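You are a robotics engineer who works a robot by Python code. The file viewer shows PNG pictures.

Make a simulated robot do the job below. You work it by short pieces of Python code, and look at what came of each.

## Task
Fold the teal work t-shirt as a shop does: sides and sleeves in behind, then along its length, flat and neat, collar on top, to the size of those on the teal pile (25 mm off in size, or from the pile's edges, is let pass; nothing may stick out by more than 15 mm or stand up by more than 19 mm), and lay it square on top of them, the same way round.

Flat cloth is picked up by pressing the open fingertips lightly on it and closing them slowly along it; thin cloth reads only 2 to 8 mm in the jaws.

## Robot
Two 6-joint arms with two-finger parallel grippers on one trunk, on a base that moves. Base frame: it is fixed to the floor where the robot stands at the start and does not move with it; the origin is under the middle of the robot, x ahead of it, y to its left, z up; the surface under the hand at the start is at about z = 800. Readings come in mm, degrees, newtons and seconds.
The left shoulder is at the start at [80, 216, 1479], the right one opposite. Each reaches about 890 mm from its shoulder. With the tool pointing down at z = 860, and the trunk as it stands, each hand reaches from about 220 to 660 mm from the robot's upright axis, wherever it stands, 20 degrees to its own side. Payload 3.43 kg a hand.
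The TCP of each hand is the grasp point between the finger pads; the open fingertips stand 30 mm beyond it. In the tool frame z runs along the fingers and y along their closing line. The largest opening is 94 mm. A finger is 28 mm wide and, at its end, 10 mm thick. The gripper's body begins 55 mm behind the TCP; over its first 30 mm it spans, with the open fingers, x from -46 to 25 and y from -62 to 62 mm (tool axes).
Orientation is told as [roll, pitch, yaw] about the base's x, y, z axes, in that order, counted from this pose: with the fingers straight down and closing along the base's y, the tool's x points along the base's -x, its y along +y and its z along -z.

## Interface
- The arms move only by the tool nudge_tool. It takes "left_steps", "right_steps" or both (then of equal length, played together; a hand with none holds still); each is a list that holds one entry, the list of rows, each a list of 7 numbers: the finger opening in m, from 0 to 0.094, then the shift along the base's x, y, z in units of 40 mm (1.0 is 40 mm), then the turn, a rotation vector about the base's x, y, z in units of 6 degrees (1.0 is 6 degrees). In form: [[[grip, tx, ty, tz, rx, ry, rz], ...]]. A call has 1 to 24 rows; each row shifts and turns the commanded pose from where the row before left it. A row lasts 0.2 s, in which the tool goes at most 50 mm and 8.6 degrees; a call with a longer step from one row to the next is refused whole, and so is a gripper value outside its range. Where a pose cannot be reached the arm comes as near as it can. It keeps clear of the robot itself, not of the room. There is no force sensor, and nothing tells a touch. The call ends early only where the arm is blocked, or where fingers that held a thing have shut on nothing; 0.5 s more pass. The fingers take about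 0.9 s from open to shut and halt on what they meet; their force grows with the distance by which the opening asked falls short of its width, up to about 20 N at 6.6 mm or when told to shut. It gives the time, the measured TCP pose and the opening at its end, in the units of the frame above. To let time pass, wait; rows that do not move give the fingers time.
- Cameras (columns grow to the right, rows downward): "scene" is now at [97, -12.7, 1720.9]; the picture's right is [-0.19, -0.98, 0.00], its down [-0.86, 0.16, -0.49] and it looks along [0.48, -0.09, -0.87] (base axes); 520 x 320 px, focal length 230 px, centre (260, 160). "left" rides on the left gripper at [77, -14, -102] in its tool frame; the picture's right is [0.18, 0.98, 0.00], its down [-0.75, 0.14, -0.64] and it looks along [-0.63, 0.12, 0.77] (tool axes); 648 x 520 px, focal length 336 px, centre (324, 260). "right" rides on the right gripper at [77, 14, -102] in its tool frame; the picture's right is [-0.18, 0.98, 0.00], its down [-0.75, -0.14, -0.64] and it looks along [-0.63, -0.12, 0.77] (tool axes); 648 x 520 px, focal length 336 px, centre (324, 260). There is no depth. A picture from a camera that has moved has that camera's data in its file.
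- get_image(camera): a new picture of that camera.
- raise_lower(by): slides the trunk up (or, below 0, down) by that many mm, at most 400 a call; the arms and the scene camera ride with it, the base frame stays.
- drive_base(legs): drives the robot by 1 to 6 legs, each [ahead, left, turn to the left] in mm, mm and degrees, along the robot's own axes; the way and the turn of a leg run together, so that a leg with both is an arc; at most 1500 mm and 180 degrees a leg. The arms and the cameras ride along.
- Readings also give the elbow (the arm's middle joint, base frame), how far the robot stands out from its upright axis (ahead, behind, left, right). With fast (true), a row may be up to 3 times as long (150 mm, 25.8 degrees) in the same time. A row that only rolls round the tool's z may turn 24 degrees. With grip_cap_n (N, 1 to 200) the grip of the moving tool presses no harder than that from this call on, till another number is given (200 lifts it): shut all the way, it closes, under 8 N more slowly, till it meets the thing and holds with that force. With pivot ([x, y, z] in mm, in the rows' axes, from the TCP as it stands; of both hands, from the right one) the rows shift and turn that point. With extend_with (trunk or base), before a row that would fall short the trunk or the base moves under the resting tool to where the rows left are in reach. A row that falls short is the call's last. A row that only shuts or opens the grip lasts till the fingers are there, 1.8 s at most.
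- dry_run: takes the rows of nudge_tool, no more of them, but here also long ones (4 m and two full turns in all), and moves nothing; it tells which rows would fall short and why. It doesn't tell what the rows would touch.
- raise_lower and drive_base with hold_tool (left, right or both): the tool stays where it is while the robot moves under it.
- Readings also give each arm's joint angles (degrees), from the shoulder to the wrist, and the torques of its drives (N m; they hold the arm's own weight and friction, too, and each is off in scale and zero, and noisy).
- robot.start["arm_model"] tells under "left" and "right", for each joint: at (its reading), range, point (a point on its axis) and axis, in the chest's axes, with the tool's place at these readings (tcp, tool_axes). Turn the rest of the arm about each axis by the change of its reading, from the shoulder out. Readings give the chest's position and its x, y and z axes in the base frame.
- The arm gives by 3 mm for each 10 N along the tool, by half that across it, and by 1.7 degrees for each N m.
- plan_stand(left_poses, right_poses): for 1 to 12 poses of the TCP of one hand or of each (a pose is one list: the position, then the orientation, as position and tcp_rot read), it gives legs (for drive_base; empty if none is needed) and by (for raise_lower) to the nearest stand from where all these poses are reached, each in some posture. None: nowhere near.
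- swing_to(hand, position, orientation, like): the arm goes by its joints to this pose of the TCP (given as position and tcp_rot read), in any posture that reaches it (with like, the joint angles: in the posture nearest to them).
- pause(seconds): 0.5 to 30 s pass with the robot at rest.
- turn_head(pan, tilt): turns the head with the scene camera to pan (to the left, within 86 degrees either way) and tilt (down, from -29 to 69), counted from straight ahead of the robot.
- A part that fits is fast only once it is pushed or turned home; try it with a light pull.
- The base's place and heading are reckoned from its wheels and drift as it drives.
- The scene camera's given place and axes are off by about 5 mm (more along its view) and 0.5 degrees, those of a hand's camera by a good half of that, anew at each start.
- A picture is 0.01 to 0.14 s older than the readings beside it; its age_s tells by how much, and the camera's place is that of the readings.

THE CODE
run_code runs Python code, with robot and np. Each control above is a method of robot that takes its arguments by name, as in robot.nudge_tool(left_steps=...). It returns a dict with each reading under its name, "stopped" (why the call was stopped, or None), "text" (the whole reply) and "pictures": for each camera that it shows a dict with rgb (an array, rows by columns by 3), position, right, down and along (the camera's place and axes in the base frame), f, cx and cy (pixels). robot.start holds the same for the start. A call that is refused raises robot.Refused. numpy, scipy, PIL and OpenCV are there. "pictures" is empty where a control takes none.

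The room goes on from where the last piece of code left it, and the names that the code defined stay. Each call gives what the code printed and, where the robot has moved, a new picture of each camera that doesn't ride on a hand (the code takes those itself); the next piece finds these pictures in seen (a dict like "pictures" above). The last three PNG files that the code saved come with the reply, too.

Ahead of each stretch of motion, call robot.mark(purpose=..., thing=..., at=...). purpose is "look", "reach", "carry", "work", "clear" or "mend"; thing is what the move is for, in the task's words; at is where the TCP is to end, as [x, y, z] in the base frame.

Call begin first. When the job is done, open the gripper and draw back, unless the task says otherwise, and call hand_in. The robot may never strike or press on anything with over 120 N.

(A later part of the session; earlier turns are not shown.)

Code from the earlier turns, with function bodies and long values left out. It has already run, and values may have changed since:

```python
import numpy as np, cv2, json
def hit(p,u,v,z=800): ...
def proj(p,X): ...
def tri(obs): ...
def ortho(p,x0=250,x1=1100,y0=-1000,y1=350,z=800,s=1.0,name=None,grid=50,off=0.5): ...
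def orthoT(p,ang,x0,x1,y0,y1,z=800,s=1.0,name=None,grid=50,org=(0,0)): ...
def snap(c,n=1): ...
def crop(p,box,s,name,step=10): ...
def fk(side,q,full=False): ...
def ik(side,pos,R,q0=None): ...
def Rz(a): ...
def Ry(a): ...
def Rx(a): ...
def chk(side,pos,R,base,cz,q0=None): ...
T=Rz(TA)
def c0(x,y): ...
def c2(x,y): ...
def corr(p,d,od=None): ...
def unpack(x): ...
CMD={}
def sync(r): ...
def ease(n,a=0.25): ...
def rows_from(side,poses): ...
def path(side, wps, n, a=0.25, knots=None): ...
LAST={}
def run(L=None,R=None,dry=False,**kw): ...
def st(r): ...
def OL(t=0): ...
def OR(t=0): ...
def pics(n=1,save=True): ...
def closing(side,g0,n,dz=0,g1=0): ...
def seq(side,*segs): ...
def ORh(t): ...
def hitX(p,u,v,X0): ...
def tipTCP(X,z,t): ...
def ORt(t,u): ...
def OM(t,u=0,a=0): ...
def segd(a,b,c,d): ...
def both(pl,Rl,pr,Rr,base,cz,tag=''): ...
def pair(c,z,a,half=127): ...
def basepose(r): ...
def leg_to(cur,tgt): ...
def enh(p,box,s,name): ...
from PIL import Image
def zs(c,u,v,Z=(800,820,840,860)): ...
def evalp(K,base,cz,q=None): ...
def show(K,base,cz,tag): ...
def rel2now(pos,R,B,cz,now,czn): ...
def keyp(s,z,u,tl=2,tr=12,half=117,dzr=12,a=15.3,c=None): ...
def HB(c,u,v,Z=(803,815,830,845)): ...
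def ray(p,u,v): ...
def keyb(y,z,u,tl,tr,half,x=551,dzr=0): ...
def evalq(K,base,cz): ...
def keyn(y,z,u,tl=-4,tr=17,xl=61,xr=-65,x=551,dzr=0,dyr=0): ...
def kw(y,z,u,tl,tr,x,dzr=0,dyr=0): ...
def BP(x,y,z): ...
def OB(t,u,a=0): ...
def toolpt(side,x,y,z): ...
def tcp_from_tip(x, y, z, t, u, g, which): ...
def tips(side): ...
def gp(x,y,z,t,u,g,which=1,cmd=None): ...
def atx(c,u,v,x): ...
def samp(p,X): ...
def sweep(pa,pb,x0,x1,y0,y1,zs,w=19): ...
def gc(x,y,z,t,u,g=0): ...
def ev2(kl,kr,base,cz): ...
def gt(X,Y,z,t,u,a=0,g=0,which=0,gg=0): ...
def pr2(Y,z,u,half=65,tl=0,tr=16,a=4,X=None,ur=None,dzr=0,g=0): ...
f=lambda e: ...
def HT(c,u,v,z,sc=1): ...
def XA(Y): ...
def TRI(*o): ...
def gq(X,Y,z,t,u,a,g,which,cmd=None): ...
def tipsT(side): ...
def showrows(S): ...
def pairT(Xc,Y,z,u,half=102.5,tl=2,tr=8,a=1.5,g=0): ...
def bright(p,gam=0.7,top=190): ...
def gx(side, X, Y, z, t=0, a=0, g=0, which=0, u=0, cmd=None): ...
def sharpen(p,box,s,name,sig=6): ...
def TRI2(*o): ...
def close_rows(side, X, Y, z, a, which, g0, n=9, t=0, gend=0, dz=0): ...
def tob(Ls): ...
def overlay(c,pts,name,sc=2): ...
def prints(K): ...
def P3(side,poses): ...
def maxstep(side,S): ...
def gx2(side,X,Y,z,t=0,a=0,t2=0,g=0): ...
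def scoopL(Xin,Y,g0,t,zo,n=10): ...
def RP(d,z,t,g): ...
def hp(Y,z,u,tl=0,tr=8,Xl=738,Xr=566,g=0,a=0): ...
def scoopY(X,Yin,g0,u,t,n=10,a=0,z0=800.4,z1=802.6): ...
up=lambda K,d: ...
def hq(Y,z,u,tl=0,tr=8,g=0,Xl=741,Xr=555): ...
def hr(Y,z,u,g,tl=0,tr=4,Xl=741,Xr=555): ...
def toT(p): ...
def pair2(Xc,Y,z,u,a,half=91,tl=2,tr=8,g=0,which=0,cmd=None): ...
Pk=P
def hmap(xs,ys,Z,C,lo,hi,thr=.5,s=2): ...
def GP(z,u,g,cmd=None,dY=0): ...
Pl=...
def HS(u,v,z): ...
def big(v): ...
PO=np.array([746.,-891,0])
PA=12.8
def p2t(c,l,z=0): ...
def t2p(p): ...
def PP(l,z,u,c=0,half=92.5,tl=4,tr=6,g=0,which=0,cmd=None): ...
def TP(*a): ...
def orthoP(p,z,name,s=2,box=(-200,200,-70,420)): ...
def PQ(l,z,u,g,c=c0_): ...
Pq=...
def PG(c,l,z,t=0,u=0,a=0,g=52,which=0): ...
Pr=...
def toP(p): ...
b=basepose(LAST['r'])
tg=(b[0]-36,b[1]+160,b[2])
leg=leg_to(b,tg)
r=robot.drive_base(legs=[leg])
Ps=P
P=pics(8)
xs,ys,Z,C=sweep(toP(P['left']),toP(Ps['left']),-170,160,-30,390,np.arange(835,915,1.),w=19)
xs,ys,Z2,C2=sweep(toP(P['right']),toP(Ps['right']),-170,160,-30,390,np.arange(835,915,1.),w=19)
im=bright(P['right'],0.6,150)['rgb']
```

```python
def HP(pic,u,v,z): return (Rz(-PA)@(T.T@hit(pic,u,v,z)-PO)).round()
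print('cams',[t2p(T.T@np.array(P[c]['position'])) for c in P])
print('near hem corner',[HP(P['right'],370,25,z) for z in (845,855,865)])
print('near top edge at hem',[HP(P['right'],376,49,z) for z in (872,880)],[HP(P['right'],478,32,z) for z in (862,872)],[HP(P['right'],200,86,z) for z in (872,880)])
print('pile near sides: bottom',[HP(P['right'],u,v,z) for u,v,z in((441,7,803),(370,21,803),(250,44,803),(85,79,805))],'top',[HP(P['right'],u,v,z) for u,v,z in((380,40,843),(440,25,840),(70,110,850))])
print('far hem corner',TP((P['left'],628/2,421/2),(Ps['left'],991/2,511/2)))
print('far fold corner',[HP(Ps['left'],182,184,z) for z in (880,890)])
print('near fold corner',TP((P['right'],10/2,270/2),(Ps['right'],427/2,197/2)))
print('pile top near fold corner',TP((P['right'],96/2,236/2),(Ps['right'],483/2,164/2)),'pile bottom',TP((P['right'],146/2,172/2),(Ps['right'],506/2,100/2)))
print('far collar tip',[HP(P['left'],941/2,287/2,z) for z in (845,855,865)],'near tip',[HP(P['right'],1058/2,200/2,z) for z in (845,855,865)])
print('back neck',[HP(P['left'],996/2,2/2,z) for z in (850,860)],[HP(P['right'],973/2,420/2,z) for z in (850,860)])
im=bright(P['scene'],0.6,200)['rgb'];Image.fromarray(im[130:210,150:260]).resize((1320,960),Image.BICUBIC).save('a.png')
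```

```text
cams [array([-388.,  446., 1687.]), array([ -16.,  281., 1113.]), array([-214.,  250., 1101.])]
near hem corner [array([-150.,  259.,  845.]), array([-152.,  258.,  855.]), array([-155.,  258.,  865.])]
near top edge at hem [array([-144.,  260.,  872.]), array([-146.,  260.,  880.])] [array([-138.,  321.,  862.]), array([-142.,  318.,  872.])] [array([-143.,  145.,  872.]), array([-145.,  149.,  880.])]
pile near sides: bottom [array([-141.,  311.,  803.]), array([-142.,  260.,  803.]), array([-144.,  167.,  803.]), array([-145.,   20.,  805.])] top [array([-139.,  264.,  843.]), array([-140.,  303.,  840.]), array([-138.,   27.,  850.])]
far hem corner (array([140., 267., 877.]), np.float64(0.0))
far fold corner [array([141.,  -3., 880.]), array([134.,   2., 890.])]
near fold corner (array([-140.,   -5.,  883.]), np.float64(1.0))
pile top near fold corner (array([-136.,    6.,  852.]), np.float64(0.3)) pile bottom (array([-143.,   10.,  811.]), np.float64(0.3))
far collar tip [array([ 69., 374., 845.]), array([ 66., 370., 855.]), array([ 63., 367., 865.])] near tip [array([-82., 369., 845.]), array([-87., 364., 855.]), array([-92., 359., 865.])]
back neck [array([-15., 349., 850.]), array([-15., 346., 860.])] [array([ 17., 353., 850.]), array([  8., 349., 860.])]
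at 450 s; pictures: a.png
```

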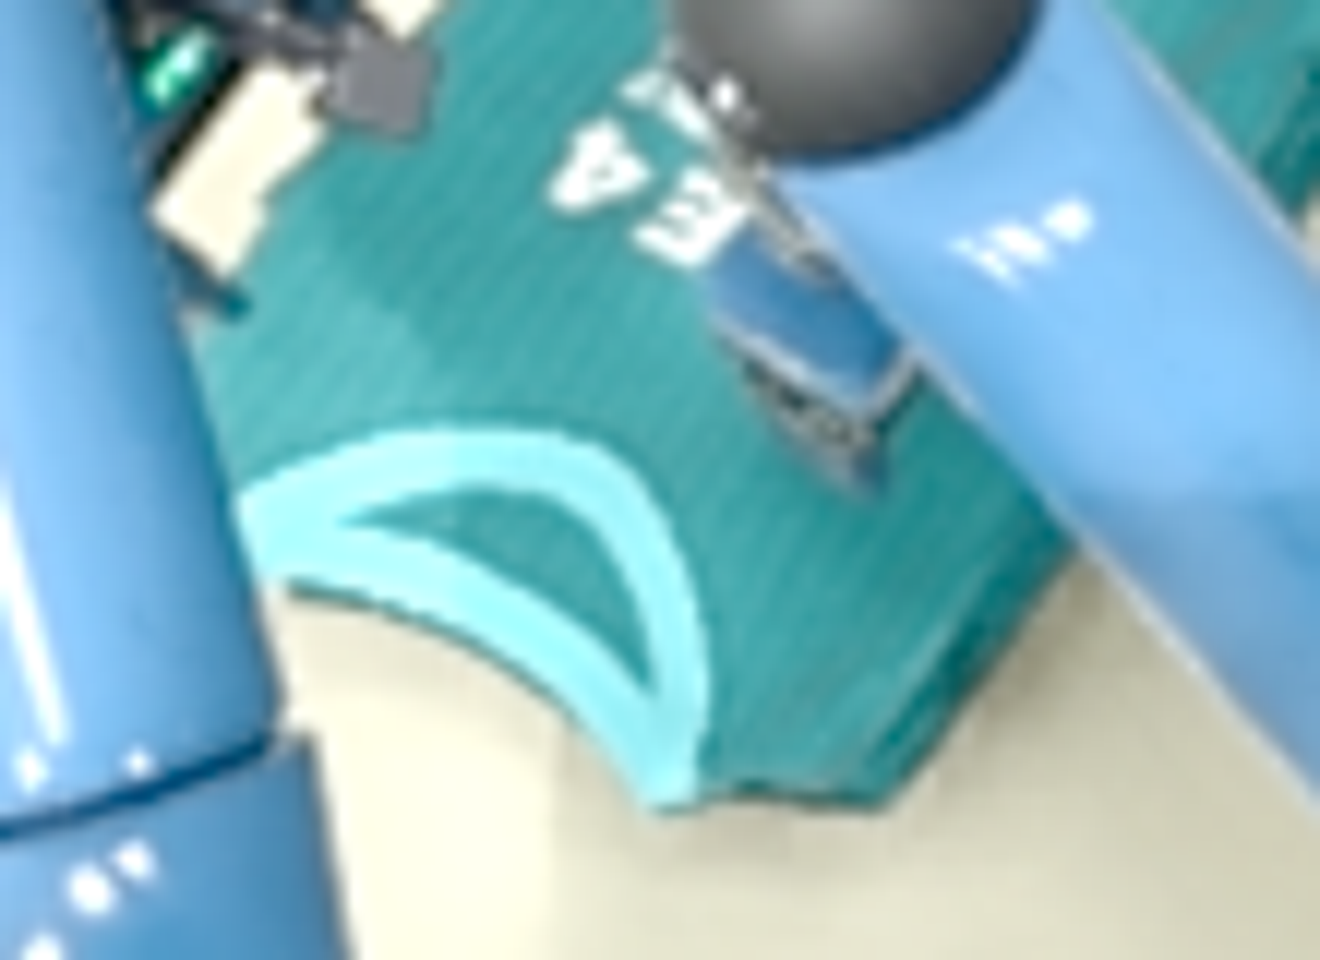

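```python
print('Pk near shoulder bottom',[HP(Pk['right'],80/2,231/2,z) for z in (803,810)],'tip bottom',[HP(Pk['right'],264/2,316/2,z) for z in (803,810)])
print('Pk top tip near',[HP(Pk['right'],220/2,359/2,z) for z in (843,850)])
print('far tips tri top',TP((Pk['left'],192/2,207/2),(Pl['right'],160/2,563/2)),'bottom',TP((Pk['left'],247/2,177/2),(Pl['right'],191/2,516/2)))
print('now near shoulder bottom',[HP(P['right'],922/2,17/2,z) for z in (803,810)],'fold bottom',[HP(P['right'],146/2,174/2,z) for z in (805,811)])
print('pile fold edge from above (Pq left)',[HP(Pq['left'],u/2,v/2,z) for u,v,z in((504,20,850),(504,400,850),(464,20,812),(466,340,812))])
print('pile fold edge (Pq right)',[HP(Pq['right'],u/2,v/2,z) for u,v,z in((452,250,850),(505,440,850),(422,150,812))])
print('cam Pr',t2p(T.T@np.array(Pr['left']['position'])),t2p(T.T@np.array(Pr['right']['position'])))
print('packet fold (Pr)',[HP(Pr['left'],u/2,v/2,877) for u,v in((672,5),(640,200),(612,450))],[HP(Pr['right'],u/2,v/2,877) for u,v in((583,280),(612,450),(665,625))])
print('packet fold (Ps)',[HP(Ps['left'],u/2,v/2,877) for u,v in((307,5),(315,140),(340,320))],[HP(Ps['right'],u/2,v/2,877) for u,v in((424,215),(470,350),(545,495),(606,638))])
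print('text 4 Ps',HP(Ps['left'],985/2,280/2,880),'P',HP(P['left'],518/2,165/2,880), 'L', HP(Ps['right'],1090/2,287/2,884),HP(P['right'],632/2,347/2,884))
print('tips tri far',TP((P['left'],941/2,287/2),(Ps['scene'],110+0,0)) if 0 else '', 'near',TP((P['right'],1058/2,200/2),(P['scene'],150+652/12,130+803/12)))
```

```text
Pk near shoulder bottom [array([-140.,  318.,  803.]), array([-141.,  326.,  810.])] tip bottom [array([-76., 369., 803.]), array([-78., 376., 810.])]
Pk top tip near [array([-77., 371., 843.]), array([-79., 379., 850.])]
far tips tri top (array([ 69., 373., 844.]), np.float64(1.7)) bottom (array([ 69., 368., 802.]), np.float64(2.1))
now near shoulder bottom [array([-137.,  325.,  803.]), array([-139.,  323.,  810.])] fold bottom [array([-141.,    4.,  805.]), array([-143.,    9.,  811.])]
pile fold edge from above (Pq left) [array([ 29.,  -4., 850.]), array([102.,  -1., 850.]), array([ 36.,  -2., 812.]), array([109.,  -2., 812.])]
pile fold edge (Pq right) [array([-129.,    1.,  850.]), array([-83.,  -4., 850.]), array([-138.,    7.,  812.])]
cam Pr [  7. -44. 992.] [-181.  -15.  993.]
packet fold (Pr) [array([ 20., -17., 877.]), array([ 46., -17., 877.]), array([100., -14., 877.])] [array([-127.,  -12.,  877.]), array([-88., -15., 877.]), array([-20., -15., 877.])]
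packet fold (Ps) [array([ 20., -10., 877.]), array([ 58., -13., 877.]), array([123., -13., 877.])] [array([-132.,  -11.,  877.]), array([-78., -16., 877.]), array([  7., -12., 877.]), array([140., -13., 877.])]
text 4 Ps [ 50. 216. 880.] P [ 51. 216. 880.] L [-72. 209. 884.] [-72. 209. 884.]
tips tri far  near (array([-90., 362., 859.]), np.float64(0.9))
at 450 s; pictures: none, as the robot has not moved
```

```python
b=basepose(LAST['r'])
B1=PG(-178,224,915,3,0,0,50);B2=PG(-181,224,854,1,0,0,50);B3=PG(-156,224,854,1,0,0,50);B4=PG(-176,226,866,2,0,0,50);B5=PG(-168,236,975,6,-4,0,50)
curL=(T.T@CMD['left'][0],T.T@CMD['left'][1],0)
print([f(ev2(curL,k,b,1444)) for k in (B1,B2,B3,B5)])
R=seq('right',([B1,B2],9,0.3))
r=run(None,R,dry=True)
if 'every row' in r['text']:
    robot.mark(purpose='work',thing='pat the hem corner of the teal work t-shirt in, flush with the pile',at=[float(v) for v in T@B3[0]])
    r=run(None,R);Pt=P;P=pics(4)
    print('hem corner guess',HP(Pt['right'],370,25,862))
    Image.fromarray(bright(P['right'],0.7,180)['rgb']).resize((1296,1040),Image.LANCZOS).save('r.png')
```

```text
['0/0/gap 237 j6 -113 -104 elb 113 98', '0/0/gap 244 j6 -113 -95 elb 113 87', '0/0/gap 229 j6 -113 -93 elb 113 81', '0/0/gap 216 j6 -113 -110 elb 113 107']
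every row is in reach
left [ 744.2 -598.4 1014.7] err [-0.6  2.9  0.7] rot err [-0.2  0.   0.1] open 68.4 tq [-0.45, 8.6, -1.07, 4.27, 0.05, 0.18, 0.0]
right [ 518.4 -711.1  885.1] err [-0.9  1.7  1.1] rot err [-0.1 -0.3 -0.2] open 50.8 tq [0.53, 11.41, 0.44, 7.66, 0.05, 0.03, 0.0]
t 452.5 chest [ 206.6 -471.3 1443.7]
hem corner guess [-154.  258.  862.]
at 453 s; pictures: scene, l.png, r.png
```

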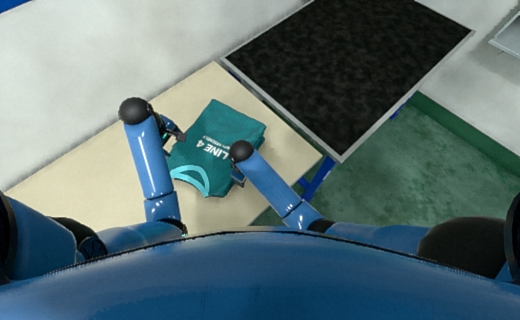

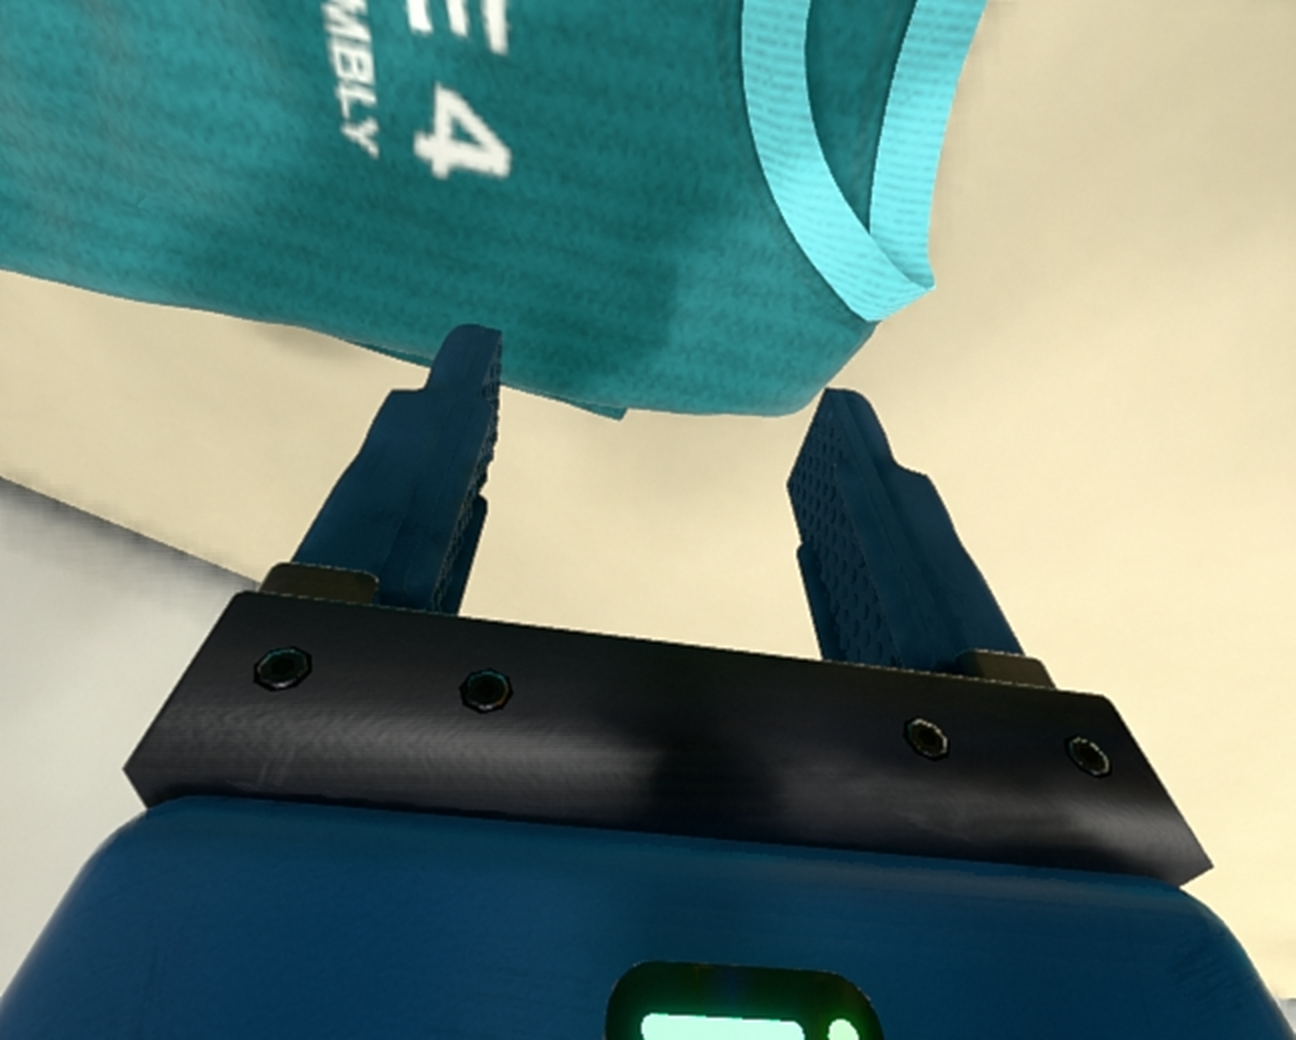

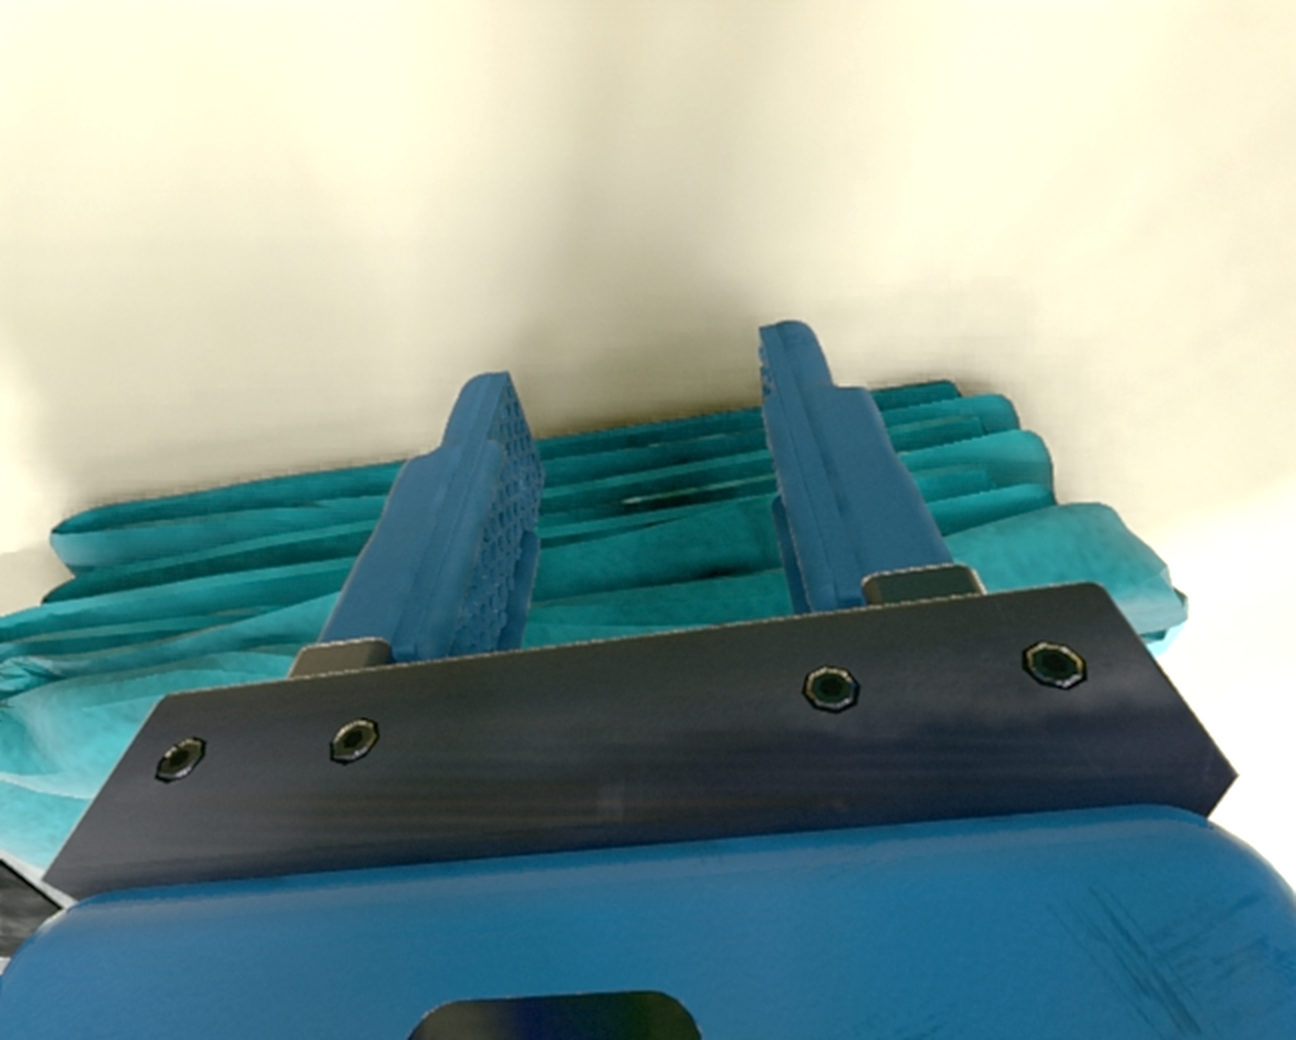

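```python
print('cam',t2p(T.T@np.array(P['right']['position'])))
print('hem sil now',[HP(P['right'],765/2,502/2,z) for z in (845,852,858,865)])
print('hem sil before',[HP(Pt['right'],362,26,z) for z in (845,852,858,865)])
print('top sil now',[HP(P['right'],775/2,569/2,z) for z in (865,872,880)])
print('pile top shirt shoulder',TP((P['right'],1046/2,486/2),(Pt['right'],936/2,58/2)),'2nd',TP((P['right'],1040/2,436/2),(Pt['right'],940/2,36/2)),'hem end of bottom',TP((P['right'],952/2,381/2),(Pt['right'],882/2,14/2)))
print('packet shoulder',TP((P['right'],1105/2,506/2),(Pt['right'],975/2,67/2)))
```

```text
cam [-259.  239.  983.]
hem sil now [array([-139.,  249.,  845.]), array([-145.,  248.,  852.]), array([-151.,  248.,  858.]), array([-157.,  248.,  865.])]
hem sil before [array([-150.,  254.,  845.]), array([-152.,  253.,  852.]), array([-153.,  253.,  858.]), array([-155.,  253.,  865.])]
top sil now [array([-134.,  248.,  865.]), array([-142.,  248.,  872.]), array([-150.,  247.,  880.])]
pile top shirt shoulder (array([-138.,  317.,  853.]), np.float64(0.7)) 2nd (array([-139.,  324.,  834.]), np.float64(0.2)) hem end of bottom (array([-141.,  311.,  804.]), np.float64(0.1))
packet shoulder (array([-136.,  327.,  861.]), np.float64(0.1))
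at 453 s; pictures: none, as the robot has not moved
```

```python
B3=PG(-153.5,224,855,1,0,0,50)
R=seq('right',([B3],6,0.3));R+=[R[-1]]
R2=None
r=run(None,R);print([t2p(x) for x in tipsT('right')]);Pu=pics(2,False)
B4=PG(-174,226,868,2,0,0,50);B5=PG(-150,215,980,7,-4,0,50)
R=seq('right',([B4,B5],10,0.3,[.3,1]))
robot.mark(purpose='clear',thing='hem corner of the teal work t-shirt',at=[float(v) for v in T@B5[0]])
r=run(None,R);P=pics(5)
Image.fromarray(bright(Pu['right'],0.7,180)['rgb']).resize((1296,1040),Image.LANCZOS).save('l.png')
Image.fromarray(bright(P['right'],0.7,180)['rgb']).resize((1296,1040),Image.LANCZOS).save('r.png')
```

```text
left [ 744.1 -598.5 1014.7] err [-0.7  2.9  0.7] rot err [-0.2  0.   0.1] open 68.4 tq [-1.0, 8.54, -1.34, 4.55, -0.02, 0.11, 0.07]
right [ 545.3 -705.2  885.7] err [-0.9  1.5  0.7] rot err [-0.  -0.1 -0. ] open 50.1 tq [0.5, 13.17, 0.35, 8.19, 0.07, 0.37, 0.07]
t 454.4 chest [ 206.4 -471.4 1443.7]
[array([-154.,  250.,  856.]), array([-154.,  200.,  856.])]
left [ 744.2 -598.4 1014.7] err [-0.6  2.9  0.7] rot err [-0.2  0.   0.1] open 68.4 tq [-1.21, 8.9, -1.12, 4.52, -0.03, 0.15, -0.05]
right [ 547.6 -711.  1010.9] err [-0.4  2.4  1.2] rot err [-0.2  0.1  0.1] open 49.9 tq [1.2, 13.1, 0.41, 7.25, 0.09, 0.05, 0.0]
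t 456.9 chest [ 206.5 -471.3 1443.7]
at 457 s; pictures: scene, l.png, r.png
```

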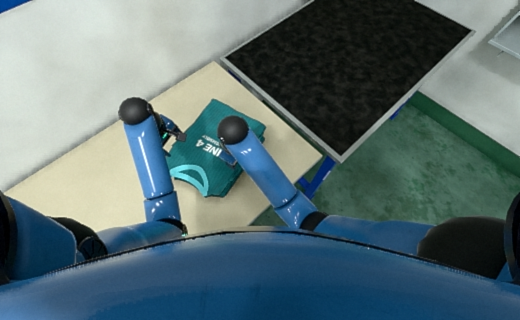

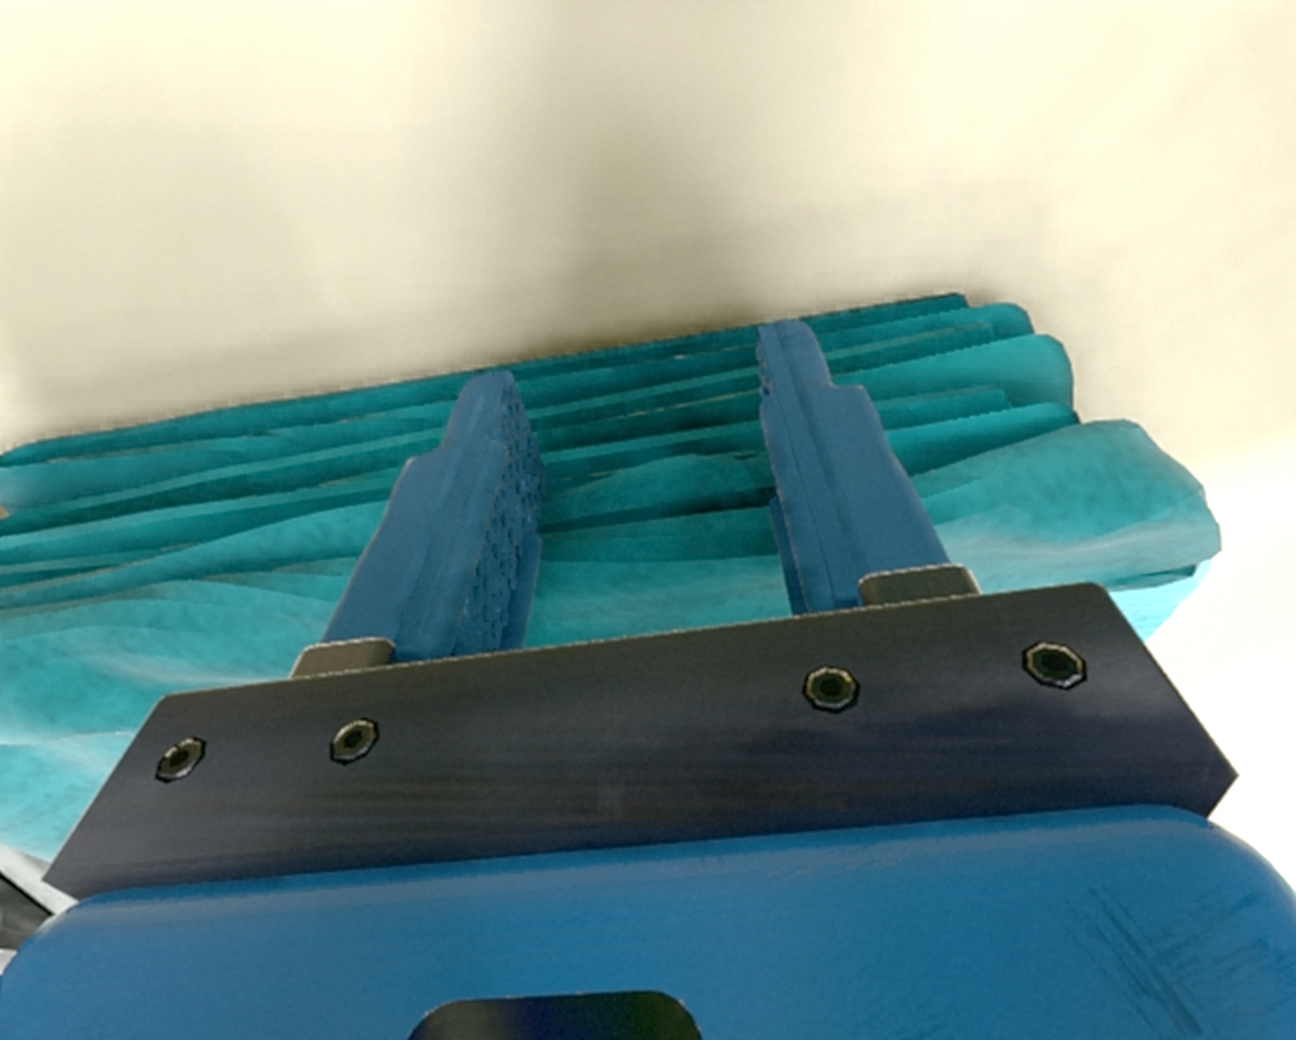

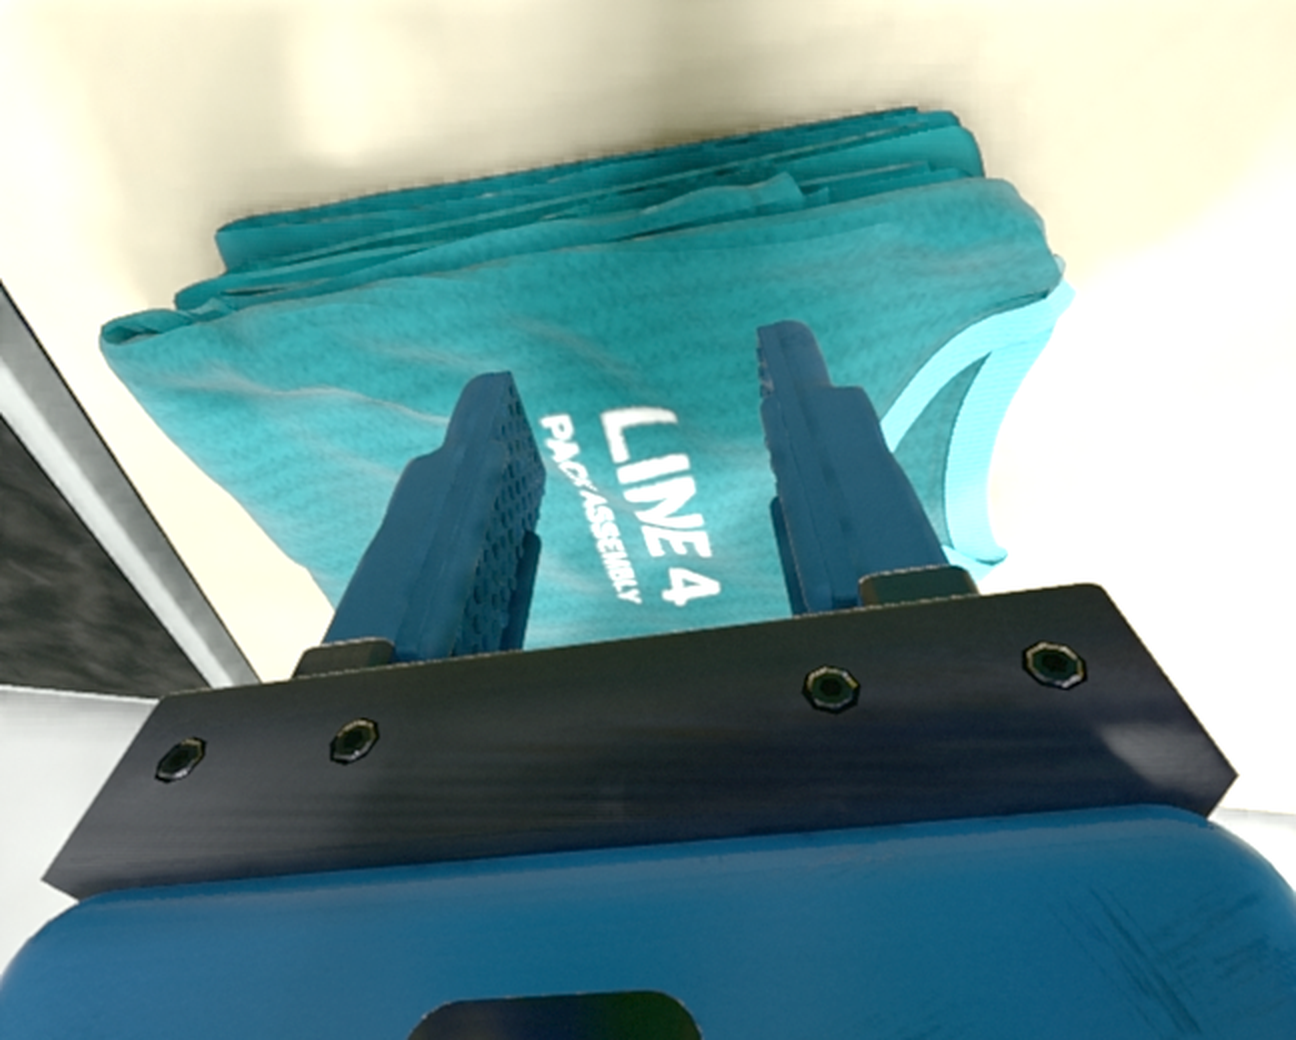

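```python
print('hem',[HP(P['right'],u/2,v/2,862) for u,v in((788,172),(715,184),(600,215),(480,236))])
print('top edge',[HP(P['right'],u/2,v/2,877) for u,v in((800,208),(620,240),(480,262),(300,300),(105,330))])
print('tips',TP((P['right'],1076/2,290/2),(Pt['right'],1058/2,200/2)),'far',TP((P['right'],1007/2,553/2),(P['left'],934/2,286/2)))
bb=(240,-612,-46)
for l,z in((-40,930),(-36,864),(4,864)):
    ks=(PG(76,l,z,3,-4,0,30,1),PG(-80,l,z,5,-4,0,30,1));print(l,z,f(ev2(*ks,bb,1444)))
```

```text
hem [array([-147.,  258.,  862.]), array([-147.,  233.,  862.]), array([-144.,  193.,  862.]), array([-143.,  148.,  862.])]
top edge [array([-141.,  260.,  877.]), array([-140.,  200.,  877.]), array([-141.,  150.,  877.]), array([-138.,   77.,  877.]), array([-138.,   -8.,  877.])]
tips (array([-101.,  351.,  882.]), np.float64(1.1)) far (array([ 64., 366., 865.]), np.float64(2.0))
-40 930 0/0/gap 142 j6 -93 -93 elb 67 69
-36 864 0/0/gap 143 j6 -81 -81 elb 55 56
4 864 0/0/gap 139 j6 -86 -83 elb 66 62
at 457 s; pictures: none, as the robot has not moved
```

```python
b=basepose(LAST['r']);b=np.array([206.5,-471.3,b[2]]);leg=leg_to(b,(236,-618,-46));print(leg)
robot.mark(purpose='reach',thing='fold end of the teal work t-shirt on the pile',at=[float(v) for v in T@PG(84,-42,864,1,-4,0,24,1)[0]])
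r=robot.drive_base(legs=[leg]);LAST['r']=r;sync(r);st(r);print(basepose(r))
Pv=P;P=pics(5)
print('fold',[HP(P['left'],u/2,v/2,877) for u,v in((307,5),)],'cams',[t2p(T.T@np.array(P[c]['position'])) for c in P])
orthoP(bright(P['left'],0.8,210),877,'a.png');orthoP(bright(P['right'],0.8,210),877,'b.png')
```

```text
[126.23051781438964, -80.3557560344365, 0.29999999999999716]
left [ 774.1 -742.3 1014.3] err [0. 0. 0.] rot err [0. 0. 0.] open 68.4 tq [-1.43, 8.74, -1.26, 4.19, -0.11, 0.05, -0.01]
right [ 578.  -856.3 1010.4] err [0. 0. 0.] rot err [0. 0. 0.] open 49.9 tq [0.63, 12.52, 0.47, 7.36, 0.1, 0.16, -0.01]
t 459.1 chest [ 236.1 -618.1 1443.6]
[ 232.3 -620.6  -46.1]
fold [array([ 20.,   4., 877.])] cams [array([-391.,  301., 1687.]), array([ -19.,  136., 1114.]), array([-242.,   90., 1099.])]
at 459 s; pictures: scene, r.png, a.png, b.png
```

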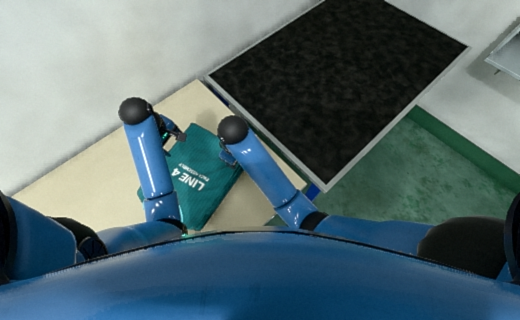

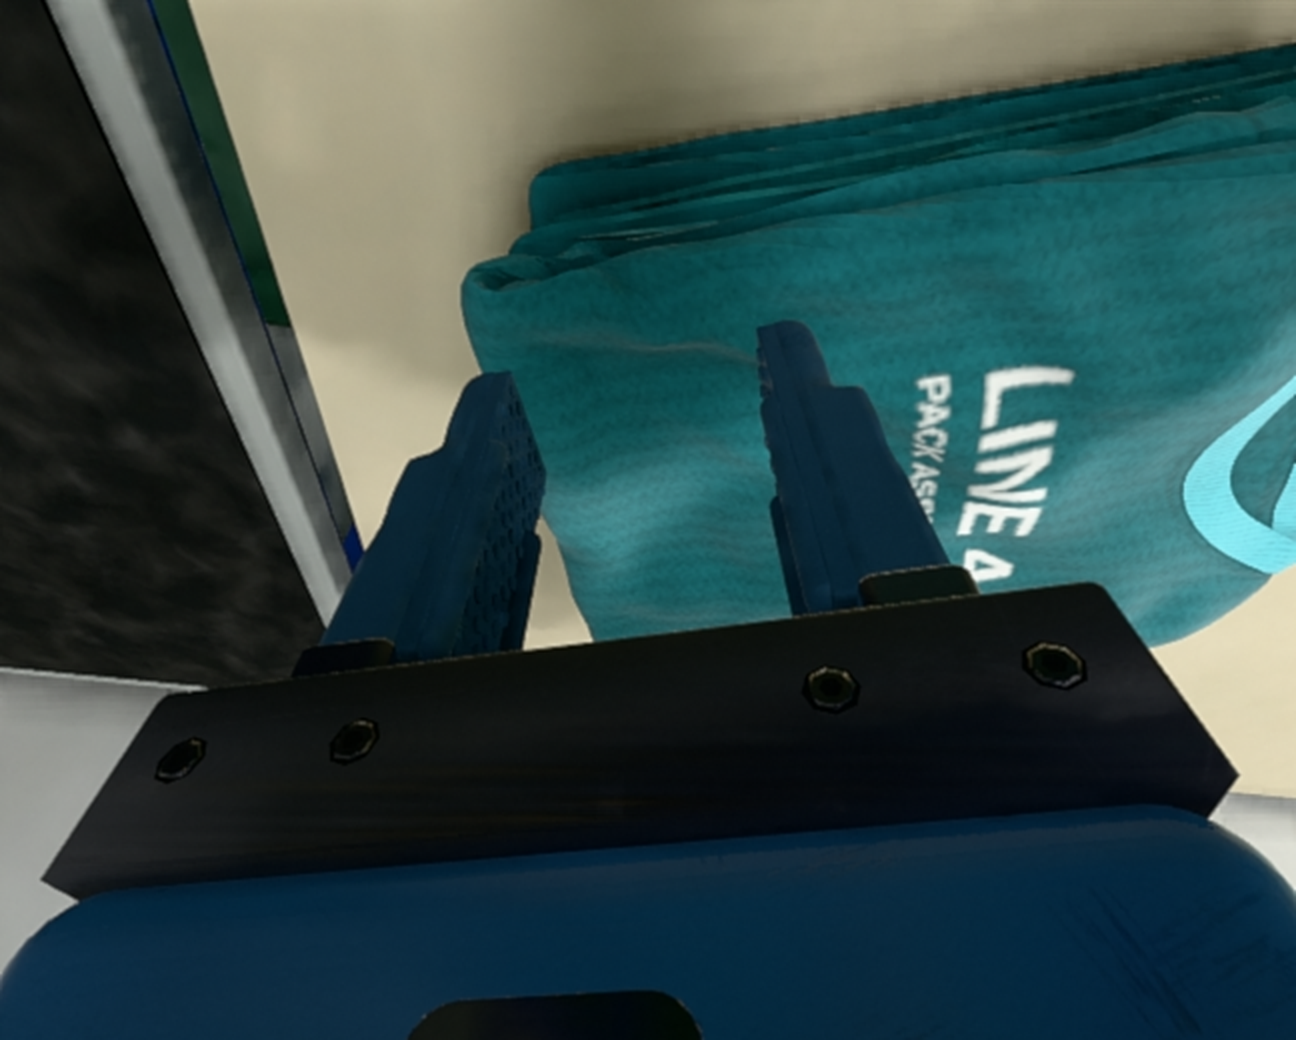

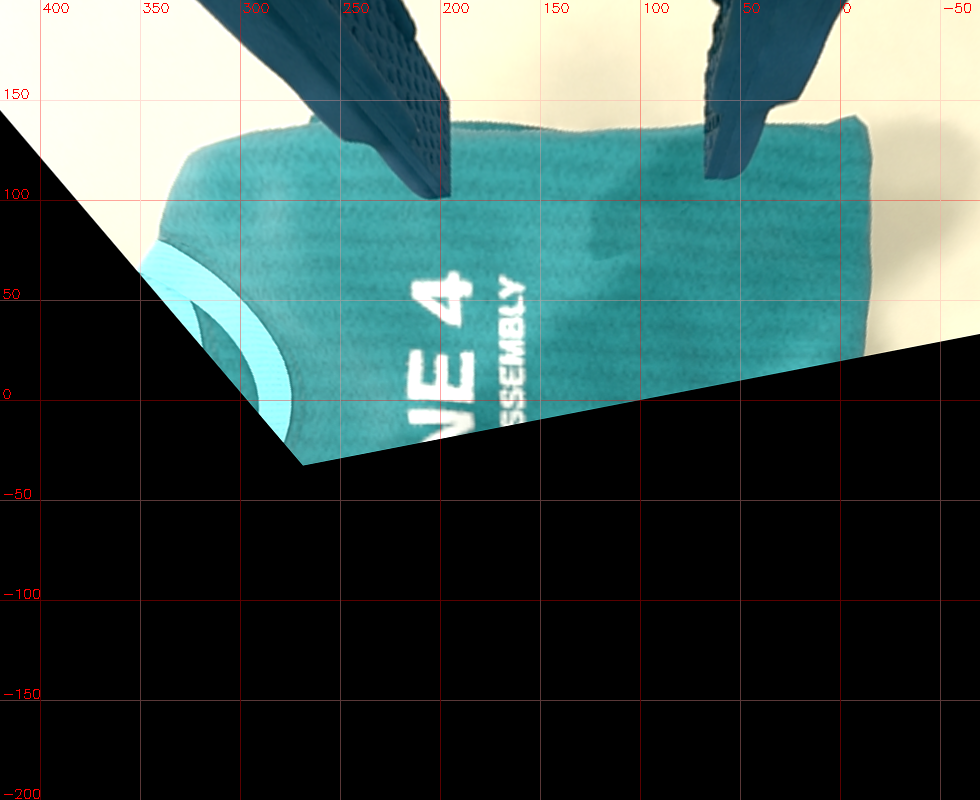

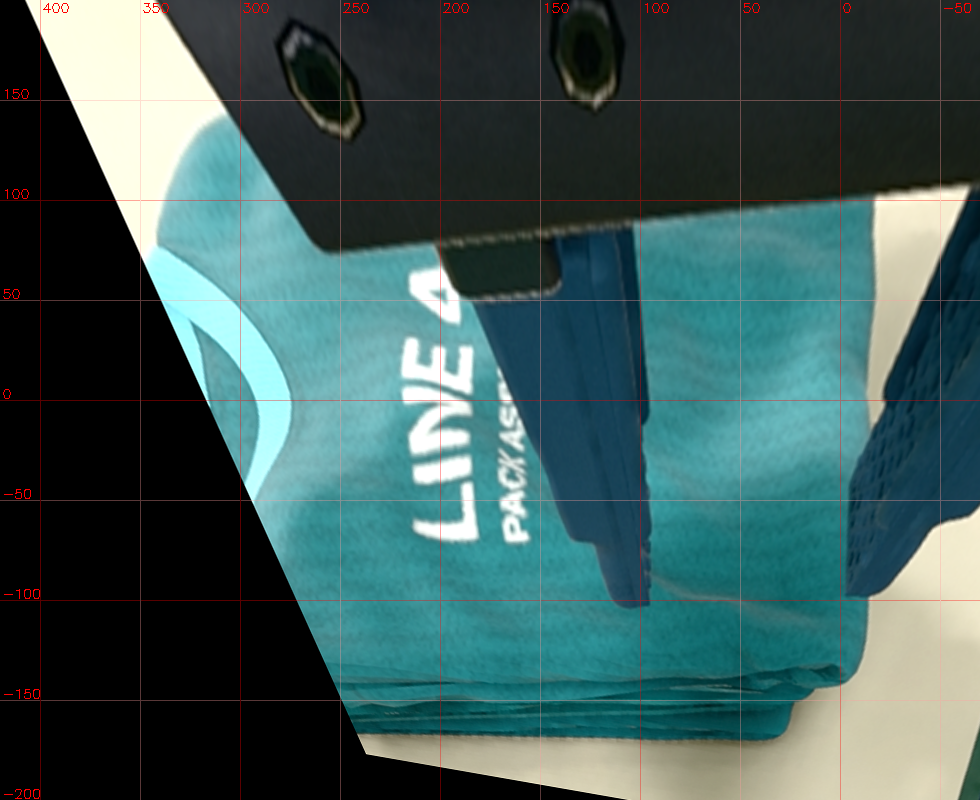

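```python
b=basepose(LAST['r'])
def FP(l,z,u=-4,g=26): return PG(80,l,z,1,u,0,g,1),PG(-86,l,z+1,9,u,0,g,1)
W=[FP(-22,935),FP(-40,892),FP(-41,864)];W2=[FP(-9,864)]
print([f(ev2(*w,b,1444)) for w in W+W2])
L=seq('left',([w[0] for w in W],12,0.25),([w[0] for w in W2],7,0.3));R=seq('right',([w[1] for w in W],12,0.25),([w[1] for w in W2],7,0.3))
L+=[L[-1]];R+=[R[-1]]
for p,Rm,g in R[5:]: print(t2p(T.T@(p+Rm@np.array([0,g/2+10,30]))),round(g),end=' ')
print(maxstep('left',L),maxstep('right',R))
r=run(L,R,dry=True)
if 'every row' in r['text']:
    robot.mark(purpose='work',thing='pat the fold end of the teal work t-shirt level with the pile',at=[float(v) for v in T@W2[0][0][0]])
    r=run(L,R);Pw=P;P=pics(4);print([t2p(x) for x in tipsT('left')+tipsT('right')])
    orthoP(bright(P['scene'],0.8,210),877,'a.png')
```

```text
['0/0/gap 164 j6 -97 -92 elb 72 76', '0/0/gap 168 j6 -87 -84 elb 59 67', '0/0/gap 169 j6 -81 -79 elb 52 61', '0/0/gap 165 j6 -85 -80 elb 62 65']
[-90.   6. 949.] 31 [-86.  -9. 938.] 27 [-86. -21. 922.] 26 [-86. -29. 898.] 26 [-86. -31. 880.] 26 [-86. -31. 868.] 26 [-86. -31. 864.] 26 [-86. -29. 864.] 26 [-86. -25. 864.] 26 [-86. -18. 864.] 26 [-86. -12. 864.] 26 [-86.  -5. 864.] 26 [-86.  -1. 864.] 26 [-86.   1. 864.] 26 [-86.   1. 864.] 26 (np.float64(32.40922668545195), np.float64(0.6296805348603742)) (np.float64(25.853695811378827), np.float64(0.36417969926892013))
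every row is in reach
left [ 827.6 -891.4  895.4] err [-0.4  1.3  0.6] rot err [-0.2  0.  -0.1] open 25.6 tq [-0.85, 13.1, -1.5, 4.71, -0.14, -0.01, -0.03]
right [ 662.2 -928.6  896. ] err [0.2 1.9 0.5] rot err [-0.   0.1 -0.2] open 27.2 tq [0.0, 16.91, 0.34, 7.46, 0.07, 0.11, 0.03]
t 463.3 chest [ 235.8 -616.3 1443.7]
[array([ 80.,  -8., 865.]), array([ 80., -33., 866.]), array([-86.,  -6., 865.]), array([-86., -34., 867.])]
at 463 s; pictures: scene, l.png, r.png, a.png
```

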